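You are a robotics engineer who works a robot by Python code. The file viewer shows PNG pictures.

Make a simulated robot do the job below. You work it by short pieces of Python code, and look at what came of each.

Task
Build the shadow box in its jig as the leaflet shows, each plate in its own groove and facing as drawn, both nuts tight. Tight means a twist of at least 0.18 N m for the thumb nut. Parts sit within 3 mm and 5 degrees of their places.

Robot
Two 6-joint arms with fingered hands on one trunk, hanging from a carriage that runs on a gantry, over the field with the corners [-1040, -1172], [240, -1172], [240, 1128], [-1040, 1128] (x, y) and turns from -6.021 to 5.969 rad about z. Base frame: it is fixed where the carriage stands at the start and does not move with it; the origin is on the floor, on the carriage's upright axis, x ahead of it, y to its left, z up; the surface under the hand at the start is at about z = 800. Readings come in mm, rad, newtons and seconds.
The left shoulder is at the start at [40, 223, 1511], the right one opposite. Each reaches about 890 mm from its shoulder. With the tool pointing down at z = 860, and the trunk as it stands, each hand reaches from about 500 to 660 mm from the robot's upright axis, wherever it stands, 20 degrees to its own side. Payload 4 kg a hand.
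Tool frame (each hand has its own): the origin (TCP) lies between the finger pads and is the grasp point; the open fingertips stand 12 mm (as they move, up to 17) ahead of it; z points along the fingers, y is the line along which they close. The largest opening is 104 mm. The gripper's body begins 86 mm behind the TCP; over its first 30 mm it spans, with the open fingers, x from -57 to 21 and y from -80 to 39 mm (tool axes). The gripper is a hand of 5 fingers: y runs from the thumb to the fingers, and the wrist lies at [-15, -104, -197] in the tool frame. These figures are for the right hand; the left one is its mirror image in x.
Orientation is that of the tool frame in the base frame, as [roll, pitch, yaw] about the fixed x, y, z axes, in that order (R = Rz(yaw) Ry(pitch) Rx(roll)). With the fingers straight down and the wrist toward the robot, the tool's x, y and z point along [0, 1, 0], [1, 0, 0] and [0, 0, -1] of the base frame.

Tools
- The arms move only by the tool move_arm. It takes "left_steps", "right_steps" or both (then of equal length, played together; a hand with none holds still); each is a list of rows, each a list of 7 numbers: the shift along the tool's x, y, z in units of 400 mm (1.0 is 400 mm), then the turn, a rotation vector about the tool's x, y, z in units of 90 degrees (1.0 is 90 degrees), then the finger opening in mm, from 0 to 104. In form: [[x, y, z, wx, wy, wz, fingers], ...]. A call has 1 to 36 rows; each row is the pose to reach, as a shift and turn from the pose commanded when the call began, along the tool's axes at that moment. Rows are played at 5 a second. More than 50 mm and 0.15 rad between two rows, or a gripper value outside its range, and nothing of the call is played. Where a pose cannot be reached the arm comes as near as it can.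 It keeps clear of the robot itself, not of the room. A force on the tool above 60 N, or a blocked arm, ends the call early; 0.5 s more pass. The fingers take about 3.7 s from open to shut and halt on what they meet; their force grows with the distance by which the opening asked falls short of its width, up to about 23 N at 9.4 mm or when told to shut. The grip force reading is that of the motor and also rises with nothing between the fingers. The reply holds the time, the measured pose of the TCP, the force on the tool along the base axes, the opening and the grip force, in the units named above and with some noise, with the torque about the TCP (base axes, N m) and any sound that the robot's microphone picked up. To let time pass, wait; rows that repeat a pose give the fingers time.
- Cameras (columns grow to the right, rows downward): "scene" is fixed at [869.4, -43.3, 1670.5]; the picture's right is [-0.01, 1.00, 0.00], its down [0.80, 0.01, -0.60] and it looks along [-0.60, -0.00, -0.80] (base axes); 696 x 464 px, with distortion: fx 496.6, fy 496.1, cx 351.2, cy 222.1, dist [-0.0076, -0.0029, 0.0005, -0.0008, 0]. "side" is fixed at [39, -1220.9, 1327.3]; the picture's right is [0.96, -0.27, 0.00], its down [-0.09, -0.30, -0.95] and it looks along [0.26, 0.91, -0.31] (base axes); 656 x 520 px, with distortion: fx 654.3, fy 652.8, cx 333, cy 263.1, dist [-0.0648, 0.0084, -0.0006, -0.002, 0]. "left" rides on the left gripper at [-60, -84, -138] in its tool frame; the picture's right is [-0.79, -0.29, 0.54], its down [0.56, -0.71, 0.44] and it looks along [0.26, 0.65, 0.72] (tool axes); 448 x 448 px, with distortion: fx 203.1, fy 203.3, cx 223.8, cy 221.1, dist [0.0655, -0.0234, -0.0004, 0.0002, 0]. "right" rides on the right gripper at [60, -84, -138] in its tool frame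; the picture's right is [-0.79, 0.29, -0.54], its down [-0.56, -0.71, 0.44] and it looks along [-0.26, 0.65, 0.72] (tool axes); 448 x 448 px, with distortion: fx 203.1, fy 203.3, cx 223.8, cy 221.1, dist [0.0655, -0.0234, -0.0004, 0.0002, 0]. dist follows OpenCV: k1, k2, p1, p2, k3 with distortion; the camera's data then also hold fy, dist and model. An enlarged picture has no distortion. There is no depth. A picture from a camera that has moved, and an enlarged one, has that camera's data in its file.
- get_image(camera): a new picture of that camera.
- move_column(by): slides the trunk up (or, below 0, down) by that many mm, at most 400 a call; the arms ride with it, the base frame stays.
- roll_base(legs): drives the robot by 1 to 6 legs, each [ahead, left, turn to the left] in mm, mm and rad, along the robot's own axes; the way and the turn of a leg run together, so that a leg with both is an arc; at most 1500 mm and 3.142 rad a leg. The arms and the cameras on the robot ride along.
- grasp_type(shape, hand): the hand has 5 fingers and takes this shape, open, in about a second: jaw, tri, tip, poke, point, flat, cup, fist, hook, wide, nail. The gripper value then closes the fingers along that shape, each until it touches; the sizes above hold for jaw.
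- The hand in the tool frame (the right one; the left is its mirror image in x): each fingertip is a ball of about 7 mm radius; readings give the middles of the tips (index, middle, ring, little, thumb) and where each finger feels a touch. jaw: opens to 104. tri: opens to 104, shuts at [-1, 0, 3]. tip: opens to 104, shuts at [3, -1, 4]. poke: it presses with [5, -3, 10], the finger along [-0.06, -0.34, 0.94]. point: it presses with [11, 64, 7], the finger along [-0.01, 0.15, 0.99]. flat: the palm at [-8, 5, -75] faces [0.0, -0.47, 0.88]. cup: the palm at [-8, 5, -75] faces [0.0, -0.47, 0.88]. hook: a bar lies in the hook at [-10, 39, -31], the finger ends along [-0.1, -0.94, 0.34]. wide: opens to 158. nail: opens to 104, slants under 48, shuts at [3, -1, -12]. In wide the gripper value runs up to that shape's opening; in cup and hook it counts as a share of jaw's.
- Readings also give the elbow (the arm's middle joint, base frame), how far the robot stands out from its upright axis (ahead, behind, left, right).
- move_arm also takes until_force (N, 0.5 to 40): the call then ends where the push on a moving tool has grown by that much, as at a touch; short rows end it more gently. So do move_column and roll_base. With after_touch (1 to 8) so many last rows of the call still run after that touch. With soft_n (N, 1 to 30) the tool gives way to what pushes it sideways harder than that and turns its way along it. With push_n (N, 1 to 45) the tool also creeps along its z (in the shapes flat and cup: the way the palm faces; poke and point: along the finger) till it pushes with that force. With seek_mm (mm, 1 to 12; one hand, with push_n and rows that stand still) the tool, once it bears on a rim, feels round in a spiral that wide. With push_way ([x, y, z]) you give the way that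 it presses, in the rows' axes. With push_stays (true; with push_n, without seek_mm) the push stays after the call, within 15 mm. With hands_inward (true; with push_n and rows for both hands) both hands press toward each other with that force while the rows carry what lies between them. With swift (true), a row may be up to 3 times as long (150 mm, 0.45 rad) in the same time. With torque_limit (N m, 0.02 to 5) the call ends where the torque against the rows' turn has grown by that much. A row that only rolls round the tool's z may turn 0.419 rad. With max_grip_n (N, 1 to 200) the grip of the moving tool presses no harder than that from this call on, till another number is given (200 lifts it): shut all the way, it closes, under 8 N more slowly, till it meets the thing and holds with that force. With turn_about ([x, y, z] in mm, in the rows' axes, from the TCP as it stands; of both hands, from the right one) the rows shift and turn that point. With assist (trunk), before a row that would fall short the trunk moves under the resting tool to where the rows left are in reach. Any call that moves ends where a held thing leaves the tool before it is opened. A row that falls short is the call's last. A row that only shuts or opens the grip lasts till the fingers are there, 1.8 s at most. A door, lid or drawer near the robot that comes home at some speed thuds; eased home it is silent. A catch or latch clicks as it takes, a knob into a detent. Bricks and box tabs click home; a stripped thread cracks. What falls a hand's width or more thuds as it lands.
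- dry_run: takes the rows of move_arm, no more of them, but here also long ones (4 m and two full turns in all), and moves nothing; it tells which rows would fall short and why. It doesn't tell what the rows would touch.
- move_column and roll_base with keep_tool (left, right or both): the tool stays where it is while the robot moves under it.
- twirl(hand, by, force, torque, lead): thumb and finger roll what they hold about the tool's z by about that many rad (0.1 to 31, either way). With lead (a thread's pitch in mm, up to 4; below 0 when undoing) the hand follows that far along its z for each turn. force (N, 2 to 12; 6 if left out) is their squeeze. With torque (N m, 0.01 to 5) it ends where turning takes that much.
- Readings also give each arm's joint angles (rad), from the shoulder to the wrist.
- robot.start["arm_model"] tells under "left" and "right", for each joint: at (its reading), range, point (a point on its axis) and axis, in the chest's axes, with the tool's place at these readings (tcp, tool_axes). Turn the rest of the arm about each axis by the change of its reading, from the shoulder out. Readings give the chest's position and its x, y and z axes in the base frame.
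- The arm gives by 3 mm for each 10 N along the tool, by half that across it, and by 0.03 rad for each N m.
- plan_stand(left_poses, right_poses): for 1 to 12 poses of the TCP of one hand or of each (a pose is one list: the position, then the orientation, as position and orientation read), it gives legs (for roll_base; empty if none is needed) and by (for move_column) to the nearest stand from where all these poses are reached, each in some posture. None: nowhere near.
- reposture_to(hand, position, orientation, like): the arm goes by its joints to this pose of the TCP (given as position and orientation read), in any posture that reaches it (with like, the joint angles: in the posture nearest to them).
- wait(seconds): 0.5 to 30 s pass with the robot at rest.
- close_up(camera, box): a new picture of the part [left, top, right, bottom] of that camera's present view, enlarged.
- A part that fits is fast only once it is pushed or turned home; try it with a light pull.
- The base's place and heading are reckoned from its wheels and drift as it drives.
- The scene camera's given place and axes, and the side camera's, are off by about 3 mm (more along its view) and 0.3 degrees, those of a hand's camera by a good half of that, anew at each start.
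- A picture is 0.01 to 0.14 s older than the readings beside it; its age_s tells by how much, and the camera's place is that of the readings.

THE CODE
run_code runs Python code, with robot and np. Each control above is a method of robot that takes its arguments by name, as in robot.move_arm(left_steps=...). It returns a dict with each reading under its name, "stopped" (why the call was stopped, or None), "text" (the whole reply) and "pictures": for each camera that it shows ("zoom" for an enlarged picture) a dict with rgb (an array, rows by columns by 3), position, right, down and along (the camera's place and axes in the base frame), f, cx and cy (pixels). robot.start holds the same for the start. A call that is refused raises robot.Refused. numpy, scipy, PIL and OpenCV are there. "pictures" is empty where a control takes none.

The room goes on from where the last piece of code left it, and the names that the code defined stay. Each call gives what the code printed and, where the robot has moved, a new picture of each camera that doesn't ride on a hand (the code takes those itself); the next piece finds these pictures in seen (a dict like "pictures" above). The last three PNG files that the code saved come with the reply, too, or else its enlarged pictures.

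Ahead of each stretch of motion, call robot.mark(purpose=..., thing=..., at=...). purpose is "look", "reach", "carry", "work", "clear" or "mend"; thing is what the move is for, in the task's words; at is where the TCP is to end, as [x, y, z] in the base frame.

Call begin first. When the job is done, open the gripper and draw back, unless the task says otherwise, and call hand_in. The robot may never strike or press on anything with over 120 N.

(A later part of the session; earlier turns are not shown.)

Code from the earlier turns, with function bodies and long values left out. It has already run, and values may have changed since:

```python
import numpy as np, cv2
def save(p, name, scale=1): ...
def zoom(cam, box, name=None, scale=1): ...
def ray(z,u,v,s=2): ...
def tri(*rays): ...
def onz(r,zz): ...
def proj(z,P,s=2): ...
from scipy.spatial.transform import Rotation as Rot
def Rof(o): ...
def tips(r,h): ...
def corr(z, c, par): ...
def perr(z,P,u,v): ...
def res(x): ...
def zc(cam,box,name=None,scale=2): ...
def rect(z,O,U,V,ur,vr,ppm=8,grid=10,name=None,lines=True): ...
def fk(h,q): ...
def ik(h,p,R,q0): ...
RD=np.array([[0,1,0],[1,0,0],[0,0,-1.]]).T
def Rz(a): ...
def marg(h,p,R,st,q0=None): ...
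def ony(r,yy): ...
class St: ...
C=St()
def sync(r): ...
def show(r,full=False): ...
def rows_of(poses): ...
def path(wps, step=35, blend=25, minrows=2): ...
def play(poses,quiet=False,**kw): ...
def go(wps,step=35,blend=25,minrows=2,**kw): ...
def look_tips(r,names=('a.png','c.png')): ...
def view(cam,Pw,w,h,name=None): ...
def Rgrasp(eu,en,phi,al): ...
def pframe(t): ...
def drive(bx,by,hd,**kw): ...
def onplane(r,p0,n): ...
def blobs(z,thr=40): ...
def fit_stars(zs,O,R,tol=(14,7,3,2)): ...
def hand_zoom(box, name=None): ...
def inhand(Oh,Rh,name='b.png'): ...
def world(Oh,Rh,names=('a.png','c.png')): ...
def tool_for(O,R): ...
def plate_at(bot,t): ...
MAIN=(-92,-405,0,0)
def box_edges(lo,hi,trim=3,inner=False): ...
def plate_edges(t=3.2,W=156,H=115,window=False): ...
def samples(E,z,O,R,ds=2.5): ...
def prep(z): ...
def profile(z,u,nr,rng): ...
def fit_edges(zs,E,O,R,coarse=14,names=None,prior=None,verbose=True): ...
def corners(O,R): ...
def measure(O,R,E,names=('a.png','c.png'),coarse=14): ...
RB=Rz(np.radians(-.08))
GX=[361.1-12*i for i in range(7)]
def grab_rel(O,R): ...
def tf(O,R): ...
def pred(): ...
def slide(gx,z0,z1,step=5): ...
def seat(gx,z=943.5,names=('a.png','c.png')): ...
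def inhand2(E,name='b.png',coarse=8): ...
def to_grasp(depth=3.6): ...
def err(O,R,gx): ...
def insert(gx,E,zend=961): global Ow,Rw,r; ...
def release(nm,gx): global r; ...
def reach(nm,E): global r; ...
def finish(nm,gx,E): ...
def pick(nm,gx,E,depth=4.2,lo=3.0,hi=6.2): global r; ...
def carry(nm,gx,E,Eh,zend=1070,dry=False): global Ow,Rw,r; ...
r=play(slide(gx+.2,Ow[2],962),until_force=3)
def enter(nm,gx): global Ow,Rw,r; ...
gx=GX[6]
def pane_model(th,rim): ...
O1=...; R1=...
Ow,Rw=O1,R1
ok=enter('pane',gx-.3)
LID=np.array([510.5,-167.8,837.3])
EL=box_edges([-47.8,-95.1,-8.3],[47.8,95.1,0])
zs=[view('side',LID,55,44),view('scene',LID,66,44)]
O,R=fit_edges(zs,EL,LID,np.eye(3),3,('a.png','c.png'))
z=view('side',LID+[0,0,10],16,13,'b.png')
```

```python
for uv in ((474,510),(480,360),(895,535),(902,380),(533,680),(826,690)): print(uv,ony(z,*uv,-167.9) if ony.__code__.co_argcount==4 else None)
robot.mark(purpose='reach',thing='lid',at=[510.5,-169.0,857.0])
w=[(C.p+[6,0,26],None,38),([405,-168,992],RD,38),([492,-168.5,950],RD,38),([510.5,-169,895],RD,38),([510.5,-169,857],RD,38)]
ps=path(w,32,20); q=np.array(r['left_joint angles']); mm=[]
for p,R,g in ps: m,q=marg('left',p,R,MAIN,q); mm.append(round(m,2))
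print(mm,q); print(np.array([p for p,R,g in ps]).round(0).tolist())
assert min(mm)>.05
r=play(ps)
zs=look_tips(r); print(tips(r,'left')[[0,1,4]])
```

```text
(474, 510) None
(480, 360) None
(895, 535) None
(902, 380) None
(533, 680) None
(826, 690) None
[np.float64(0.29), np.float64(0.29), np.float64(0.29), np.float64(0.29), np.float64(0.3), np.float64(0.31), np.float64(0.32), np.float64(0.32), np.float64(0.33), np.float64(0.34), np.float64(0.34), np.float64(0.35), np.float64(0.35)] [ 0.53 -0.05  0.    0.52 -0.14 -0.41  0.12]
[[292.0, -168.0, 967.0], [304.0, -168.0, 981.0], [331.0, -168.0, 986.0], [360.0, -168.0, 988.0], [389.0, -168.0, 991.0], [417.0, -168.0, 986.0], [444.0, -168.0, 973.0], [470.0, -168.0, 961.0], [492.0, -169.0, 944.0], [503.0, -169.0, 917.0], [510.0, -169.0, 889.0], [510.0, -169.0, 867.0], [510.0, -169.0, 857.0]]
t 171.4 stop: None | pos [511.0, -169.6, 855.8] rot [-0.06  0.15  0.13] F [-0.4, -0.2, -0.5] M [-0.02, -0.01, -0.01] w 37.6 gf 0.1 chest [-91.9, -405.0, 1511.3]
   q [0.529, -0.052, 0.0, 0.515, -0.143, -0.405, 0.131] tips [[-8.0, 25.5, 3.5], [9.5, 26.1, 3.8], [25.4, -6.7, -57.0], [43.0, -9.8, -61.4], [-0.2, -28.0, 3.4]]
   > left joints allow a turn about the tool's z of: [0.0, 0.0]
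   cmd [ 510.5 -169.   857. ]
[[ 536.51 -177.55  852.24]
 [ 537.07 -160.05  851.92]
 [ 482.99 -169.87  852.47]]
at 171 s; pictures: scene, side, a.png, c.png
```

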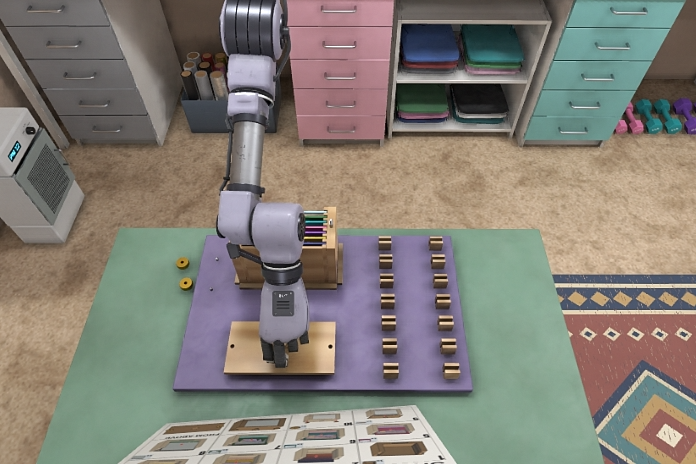

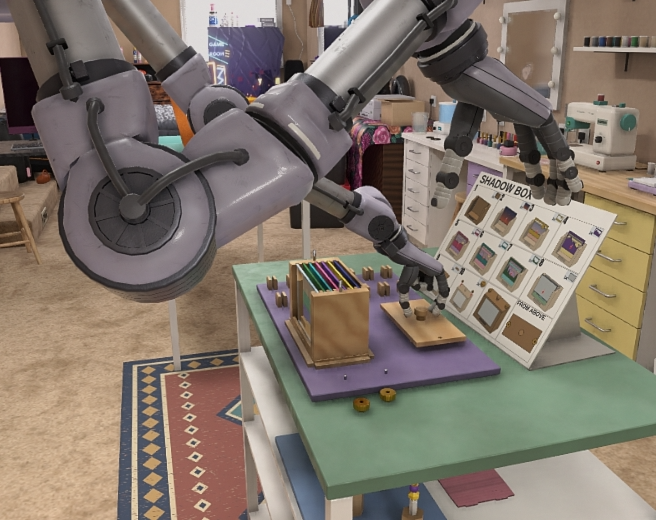

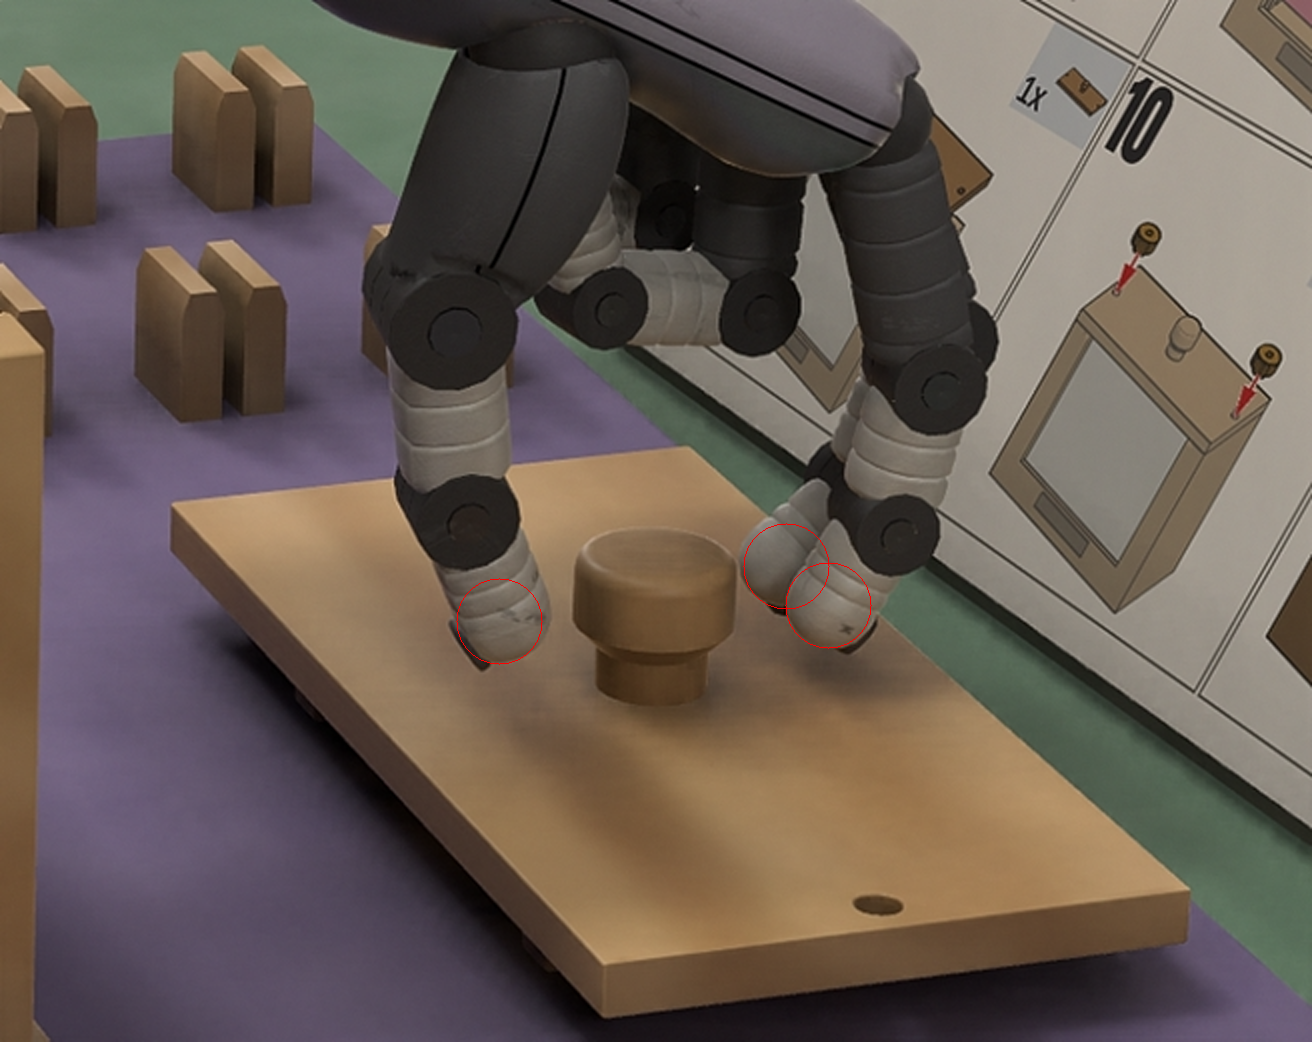

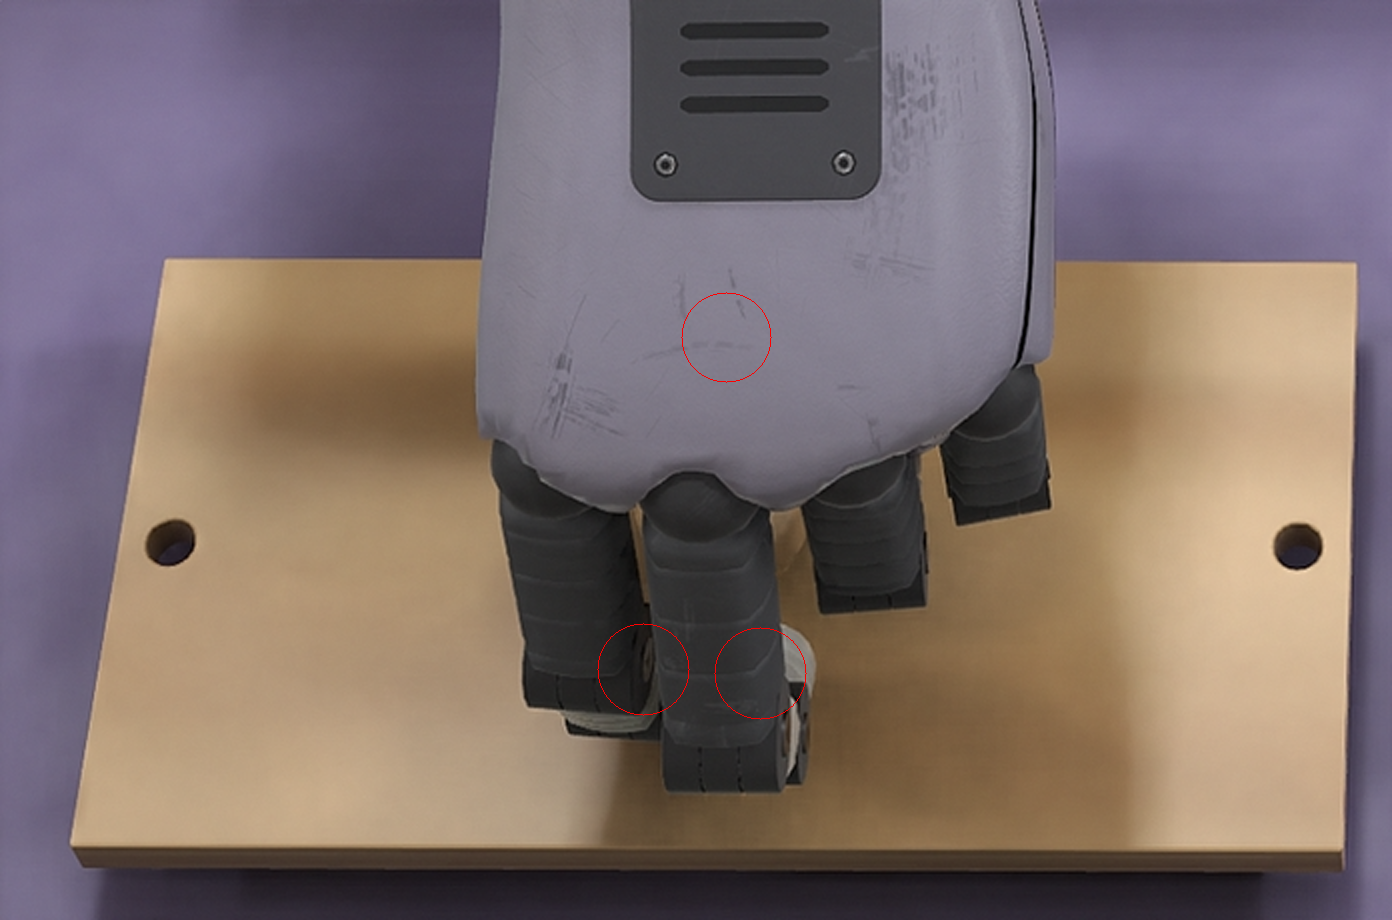

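```python
for uv in ((474,510),(480,360),(895,535),(902,380),(533,680),(826,690)): print(uv,ony(ray(z,*uv),-167.9))
LID=np.array([510.5,-167.9,837.2])
C.Oc=C.R.T@(LID-C.p); C.Rc=C.R.T.copy()
def lid_inhand(name='b.png',coarse=8,box=[170,170,400,400]):
    z=hand_zoom(box); O,R=fit_edges([z],EL,C.Oc,C.Rc,coarse,[name]); C.Oc,C.Rc=O,R
    print('   TCP in lid',R.T@(-O),'rot',np.degrees(Rot.from_matrix(RD@R).as_rotvec())); return z
zh=lid_inhand(box=[130,150,400,420])
```

```text
(474, 510) [ 496.63 -167.9   850.  ]
(480, 360) [ 496.62 -167.9   859.95]
(895, 535) [ 524.85 -167.9   845.04]
(902, 380) [ 524.81 -167.9   855.4 ]
(533, 680) [ 501.03 -167.9   838.14]
(826, 690) [ 520.7  -167.9   835.12]
   edges [(241, 293)] med px 0.06 shift [-0.81 -1.48 -1.79] turn [-0.16 -0.05  0.18]
   TCP in lid [ 1.53 -0.3  18.01] rot [-0.05 -0.16 -0.18]
at 171 s; pictures: b.png
```

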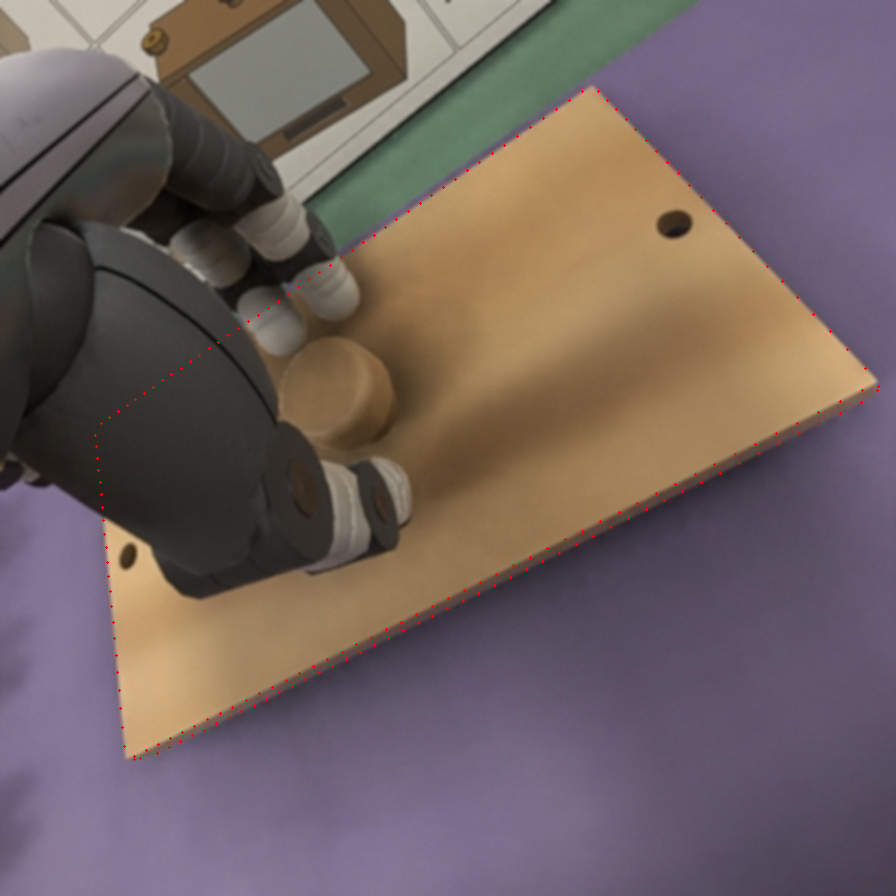

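```python
r=play([(C.p,C.R,10)]*2,max_grip_n=14)
zh=lid_inhand(box=[130,150,400,420])
zs=look_tips(r,('a.png',None))
```

```text
t 173.7 stop: None | pos [510.9, -169.3, 855.9] rot [0.06 0.03 0.13] F [0.6, 0.4, 1.1] M [0.02, 0.01, -0.01] w 17.0 gf 13.9 chest [-91.8, -405.0, 1511.3]
   q [0.527, -0.052, 0.0, 0.518, -0.145, -0.405, 0.131] tips [[-7.1, 15.4, 3.6], [10.0, 14.1, 3.5], [27.8, -4.7, -66.2], [42.5, -7.7, -69.8], [0.2, -18.2, 2.1]]
   > left_mean force: [-0.1, -0.23, 0.42]
   > left_touch: [[-4.7, 11.1, 5.2], [7.5, 10.0, 3.8], -, -, [1.0, -13.4, 3.2]]
   > right_mean force: [0.04, -0.15, -0.05]
   > left joints allow a turn about the tool's z of: [0.0, 0.0]
   cmd [ 510.5 -169.   857. ]
   edges [(244, 293)] med px 0.07 shift [ 0.07 -0.08  0.09] turn [ 0.19 -0.1   0.32]
   TCP in lid [ 1.56 -0.4  18.1 ] rot [-0.16  0.03 -0.51]
at 174 s; pictures: scene, side, b.png, a.png
```

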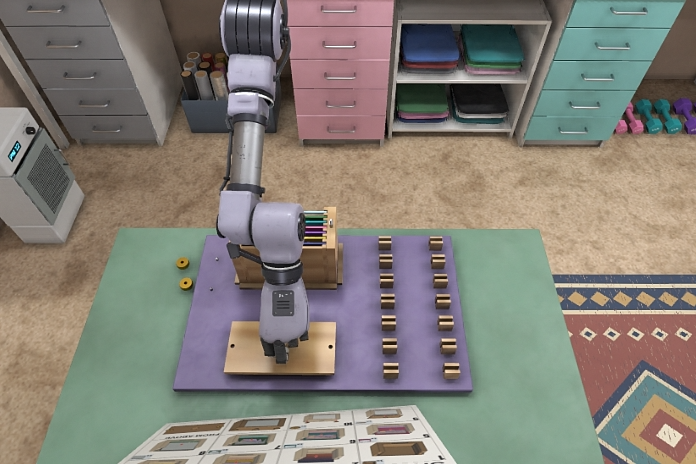

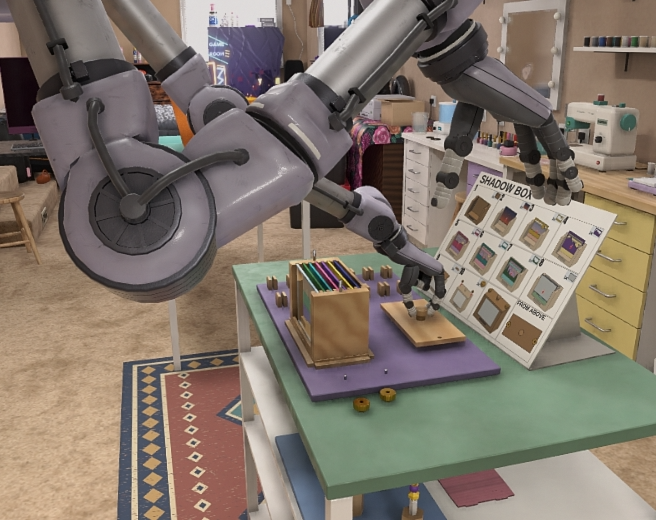

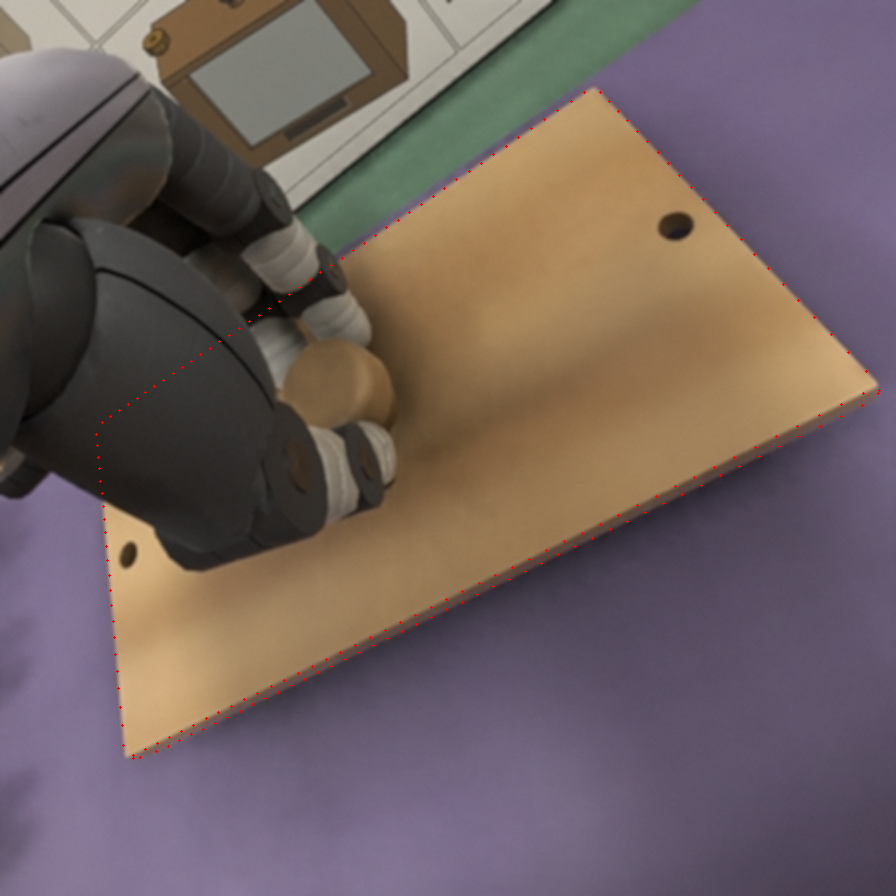

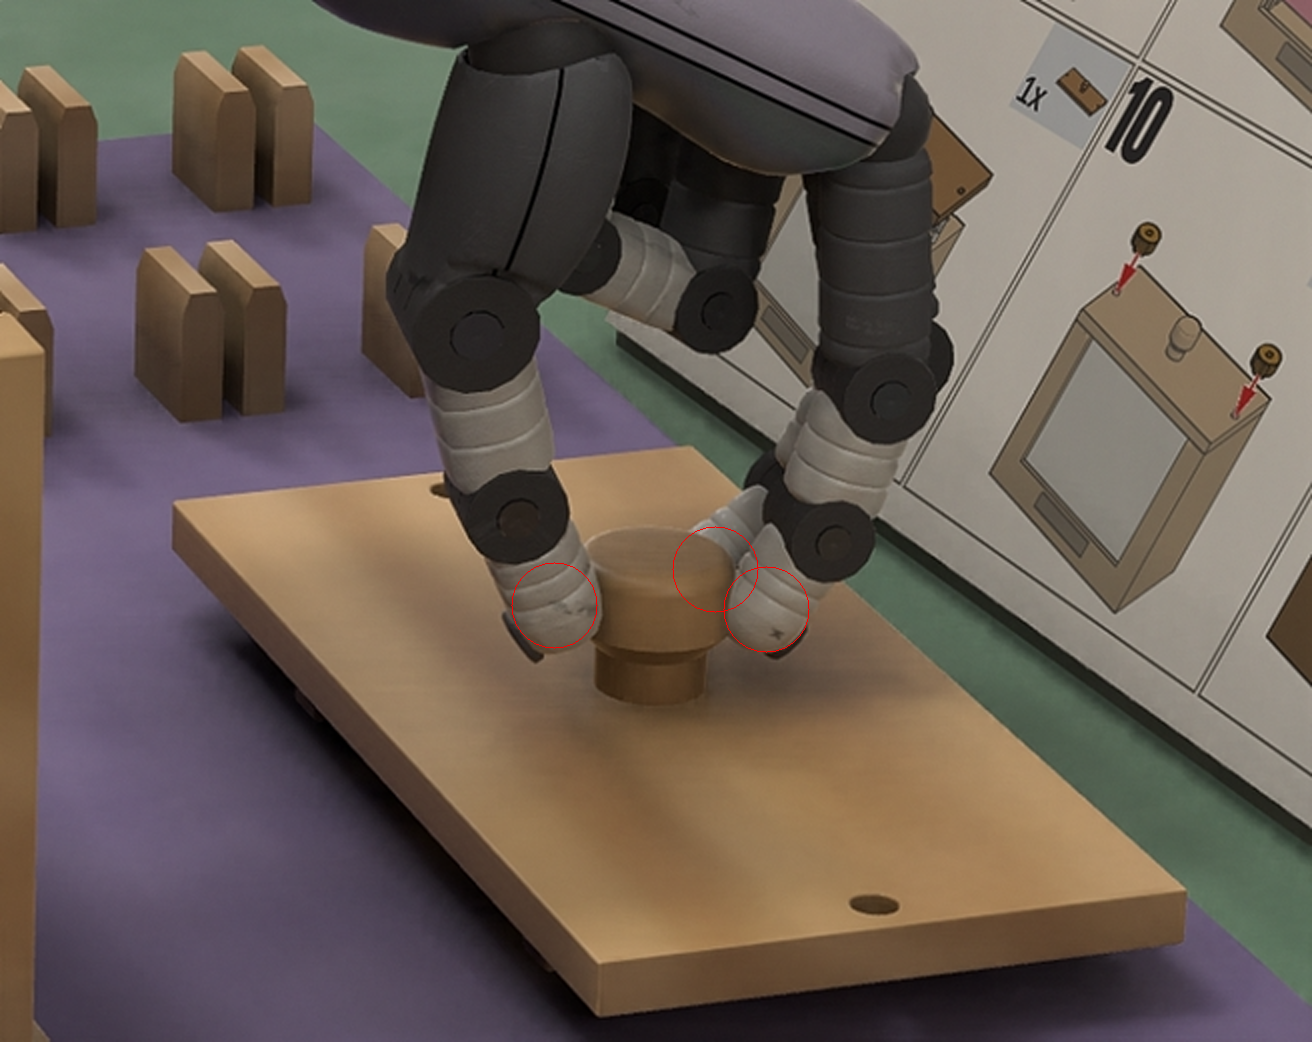

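```python
BC=np.array([325.3,-167.85,944.3])
robot.mark(purpose='carry',thing='lid',at=[326.8,-168.2,970.5])
r=play([(C.p+[0,0,h],RD,10) for h in (3,10,20,30,36)])
lid_inhand(box=[130,150,400,420])
t=C.Rc.T@(-C.Oc); assert abs(t[2]-18.3)<2.5 and np.abs(np.degrees(Rot.from_matrix(RD@C.Rc).as_rotvec())).max()<4
C.Oh,C.Rh=C.Oc.copy(),C.Rc.copy()
w=[(*tf([500,-167.9,945],RB),10),(*tf([455,-167.9,998],RB),10),(*tf([345,-167.9,998],RB),10),(*tf([325.3,-167.85,992],RB),10),(*tf([325.3,-167.85,981],RB),10)]
r=play(path(w,24,16))
def lid_measure(O,R,coarse=10,names=('a.png','c.png')):
    zs=[view('side',O-[0,0,10],56,44),view('scene',O-[0,0,10],68,45)]
    O,R=fit_edges(zs,EL,O,R,coarse,names); C.zs=zs
    print('   lid',O,'rot',np.degrees(Rot.from_matrix(R).as_rotvec()),'holes (underside)',(O+np.array([[0,87,-8.3],[0,-87,-8.3]])@R.T).round(2).tolist()); return O,R
Ow,Rw=lid_measure(*pred()); zh=lid_inhand(box=[130,150,400,420],coarse=4)
```

```text
t 175.1 stop: None | pos [508.7, -168.6, 891.4] rot [0.06 0.03 0.13] F [-0.1, 0.1, -1.0] M [-0.01, -0.05, 0.0] w 17.1 gf 14.2 chest [-91.9, -405.0, 1511.3]
   q [0.422, -0.058, 0.0, 0.836, -0.108, -0.614, 0.08] tips [[-7.1, 15.4, 3.6], [9.9, 13.7, 3.7], [27.8, -4.7, -66.2], [43.1, -6.9, -70.3], [0.2, -18.2, 2.1]]
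   > left_touch: [[-4.7, 11.1, 4.9], [8.0, 9.6, 4.3], -, -, [0.5, -12.2, 3.1]]
   > left joints allow a turn about the tool's z of: [0.698, -1.047]
   cmd [ 510.5 -169.   893. ]
   edges [(245, 293)] med px 0.11 shift [-0.01 -0.01  0.38] turn [0.53 0.44 0.07]
   TCP in lid [ 1.4  -0.24 18.5 ] rot [ 0.28  0.56 -0.58]
t 178.9 stop: None | pos [327.0, -169.8, 999.1] rot [-0.23 -0.21  0.7 ] F [-0.5, 0.2, -0.1] M [0.01, 0.05, -0.03] w 17.1 gf 14.1 chest [-92.0, -405.0, 1511.3]
   q [-0.185, -0.129, 0.0, 1.946, -0.103, -1.11, -0.033] tips [[-7.1, 15.4, 3.6], [9.9, 13.7, 3.7], [27.8, -4.7, -66.2], [43.1, -6.9, -70.3], [0.2, -18.2, 2.1]]
   > left_touch: [[-5.2, 11.2, 4.9], [8.1, 9.9, 4.3], -, -, [0.4, -13.2, 2.9]]
   > left joints allow a turn about the tool's z of: [1.92, -0.175]
   cmd [ 326.7 -168.1  999.5]
   edges [(265, 330), (280, 330)] med px 0.29 shift [ 2.16 -0.1  -0.63] turn [-0.32  0.54 -0.  ]
   lid [ 327.46 -167.95  980.37] rot [-0.32  0.54 -0.08] holes (underside) [[327.51, -80.99, 971.58], [327.27, -254.99, 972.55]]
   edges [(201, 293)] med px 0.1 shift [ 0.07  0.06 -0.05] turn [ 0.35 -0.13  0.14]
   TCP in lid [ 1.23 -0.36 18.46] rot [ 0.15  0.91 -0.72]
at 179 s; pictures: scene, side, a.png, c.png, b.png
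```

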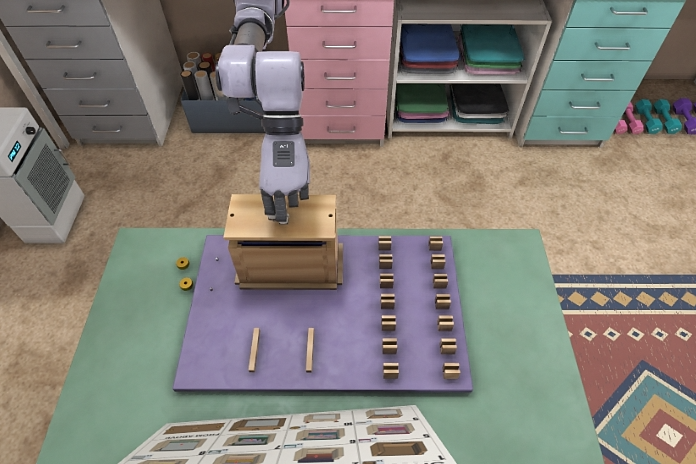

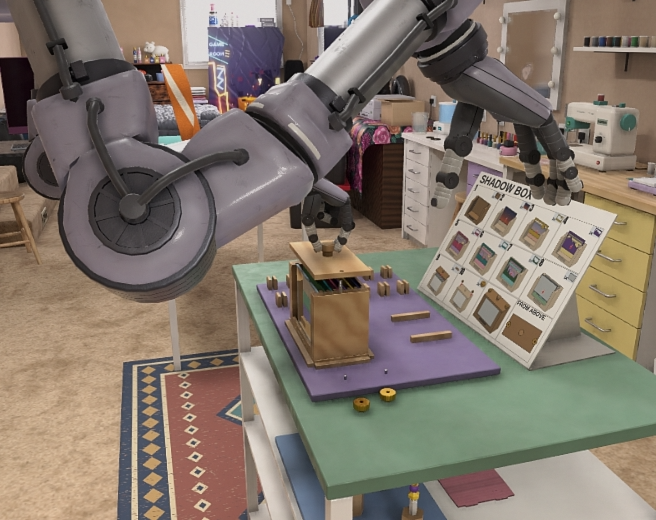

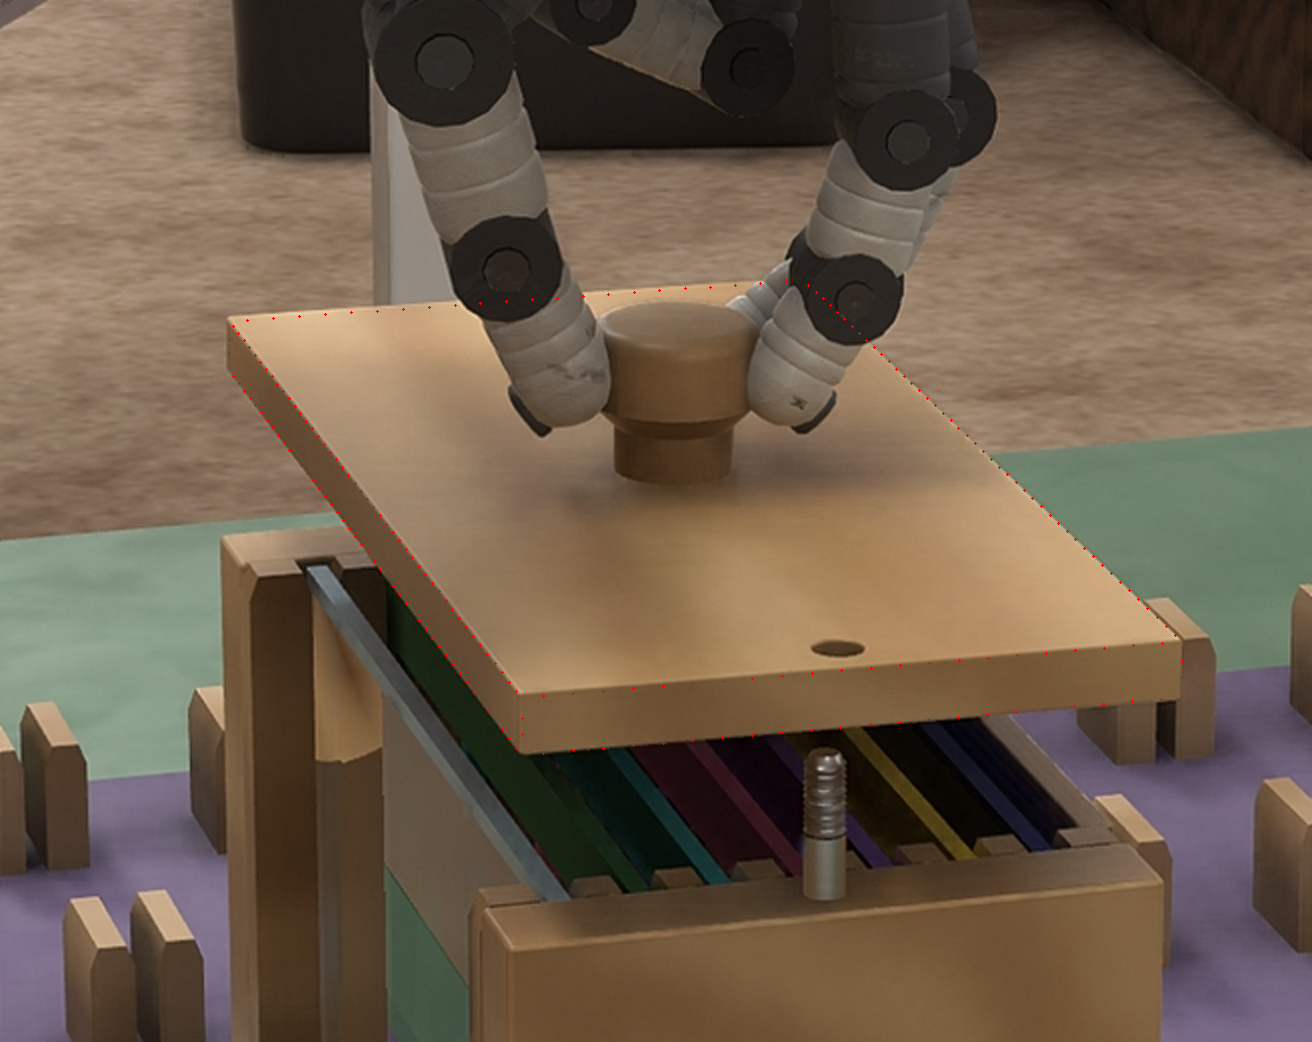

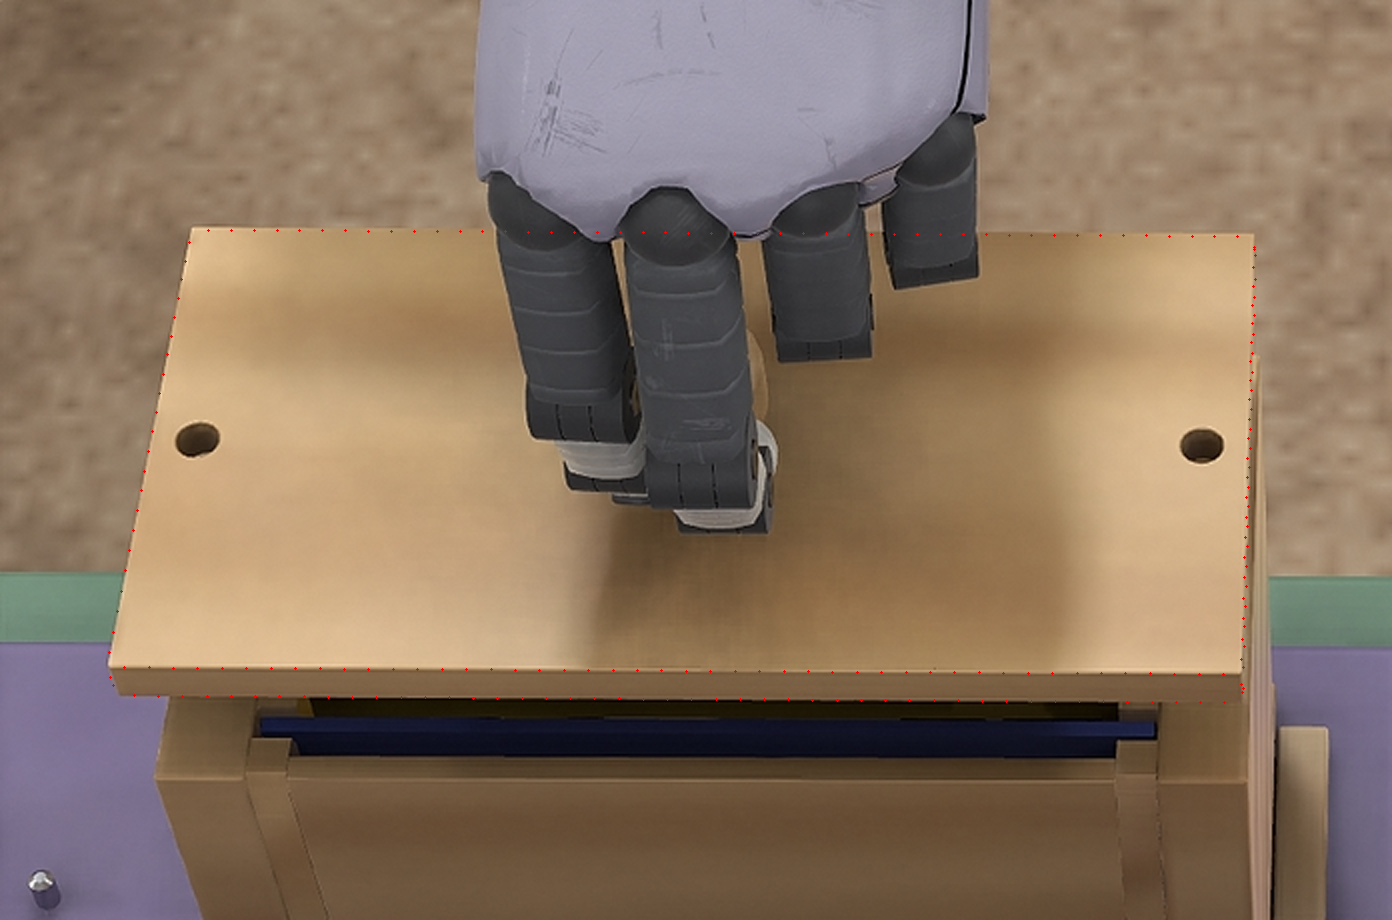

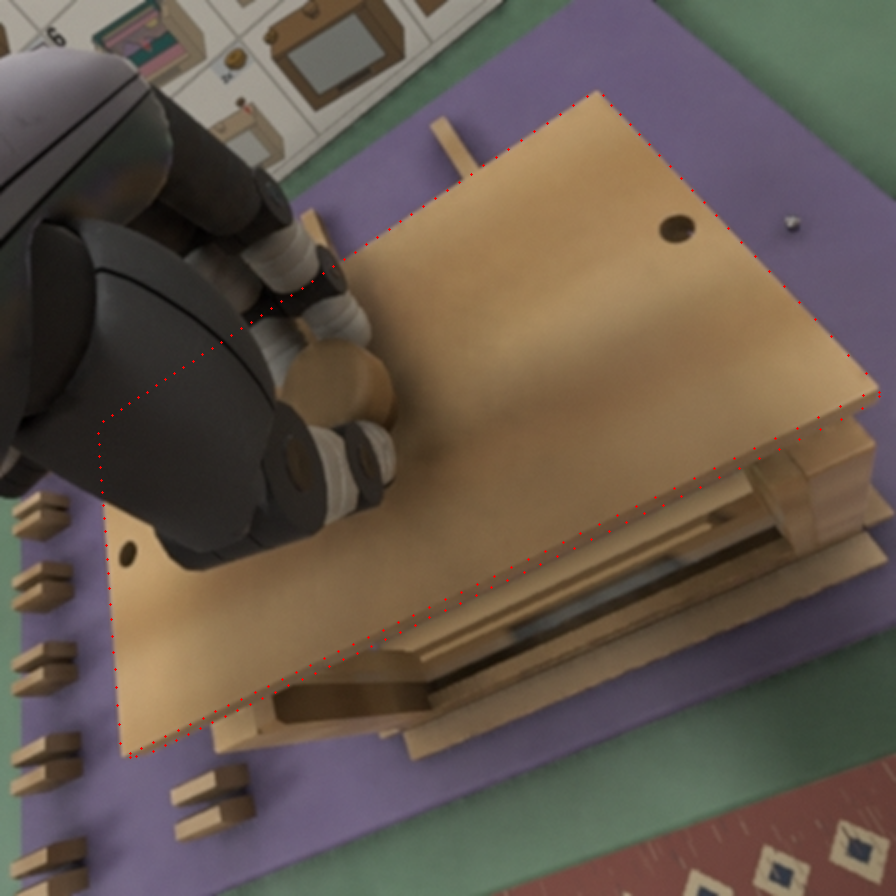

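```python
grab_rel(Ow,Rw)
Rl=Rot.from_rotvec(np.radians([-.1,.2,-.05])).as_matrix()
r=play([(*tf([325.3,-167.85,z],Rl),10) for z in (978.5,976.3)])
Ow,Rw=lid_measure(*pred(),coarse=5)
d=np.array([325.35,-167.85])-Ow[:2]; print(d)
assert np.abs(d).max()<1.6
grab_rel(Ow,Rw)
r=play([(*tf([325.35,-167.85,z],Rw),10) for z in (Ow[2]-.7,974,972,970,967,964,961,958,956,954,952.5,951,950)],until_force=4)
Ow,Rw=lid_measure(*pred(),coarse=8)
```

```text
t 179.6 stop: None | pos [323.3, -169.2, 995.7] rot [-0.4  -0.61  0.64] F [-0.4, 0.4, -1.7] M [-0.03, -0.02, -0.02] w 17.1 gf 13.8 chest [-92.0, -405.0, 1511.3]
   q [-0.197, -0.129, 0.0, 1.943, -0.101, -1.084, -0.033] tips [[-7.1, 15.4, 3.6], [9.9, 13.7, 3.7], [27.8, -4.7, -66.2], [43.1, -6.9, -70.3], [0.2, -18.2, 2.1]]
   > left_touch: [[-4.6, 10.7, 5.2], [7.6, 9.7, 3.5], -, -, [1.0, -13.7, 2.8]]
   > left joints allow a turn about the tool's z of: [1.92, -0.175]
   cmd [ 324.42 -168.07  995.43]
   edges [(274, 330), (293, 330)] med px 0.32 shift [-0.29 -0.23  0.  ] turn [-0.22 -0.1  -0.02]
   lid [ 325.01 -168.08  976.3 ] rot [-0.32  0.1  -0.07] holes (underside) [[325.1, -81.13, 967.51], [324.89, -255.13, 968.49]]
[0.34 0.23]
t 182.9 stop: stopped in row 13 (left hand): the force on the tool changed by as much as was asked; the commanded pose now lies on the row's line, as far along as the tool got | pos [324.6, -168.2, 972.2] rot [-0.22 -0.72  0.7 ] F [-0.5, -1.1, 1.0] M [-0.01, 0.02, -0.03] w 17.0 gf 13.7 chest [-91.9, -405.0, 1511.3]
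   q [-0.201, -0.119, 0.0, 1.868, -0.098, -1.009, -0.021] tips [[-7.1, 15.4, 3.6], [9.5, 13.7, 3.3], [27.8, -4.7, -66.2], [43.1, -6.9, -70.3], [0.2, -18.2, 2.1]]
   > left_touch: [[-5.4, 11.1, 5.2], [8.4, 10.2, 4.4], -, -, [1.6, -13.3, 2.5]]
   > left joints allow a turn about the tool's z of: [2.094, -0.175]
   > stopped in row 13 (left hand): the force on the tool changed by as much as was asked; the commanded pose now lies on the row's line, as far along as the tool got
   cmd [ 324.6 -168.2  972.2]
   edges [(281, 330), (283, 330)] med px 0.31 shift [0.63 0.4  0.37] turn [ 0.43 -0.45 -0.14]
   lid [ 325.75 -167.86  953.44] rot [-0.05 -0.17 -0.03] holes (underside) [[325.82, -80.87, 945.06], [325.73, -254.86, 945.22]]
at 183 s; pictures: scene, side, a.png, c.png
```

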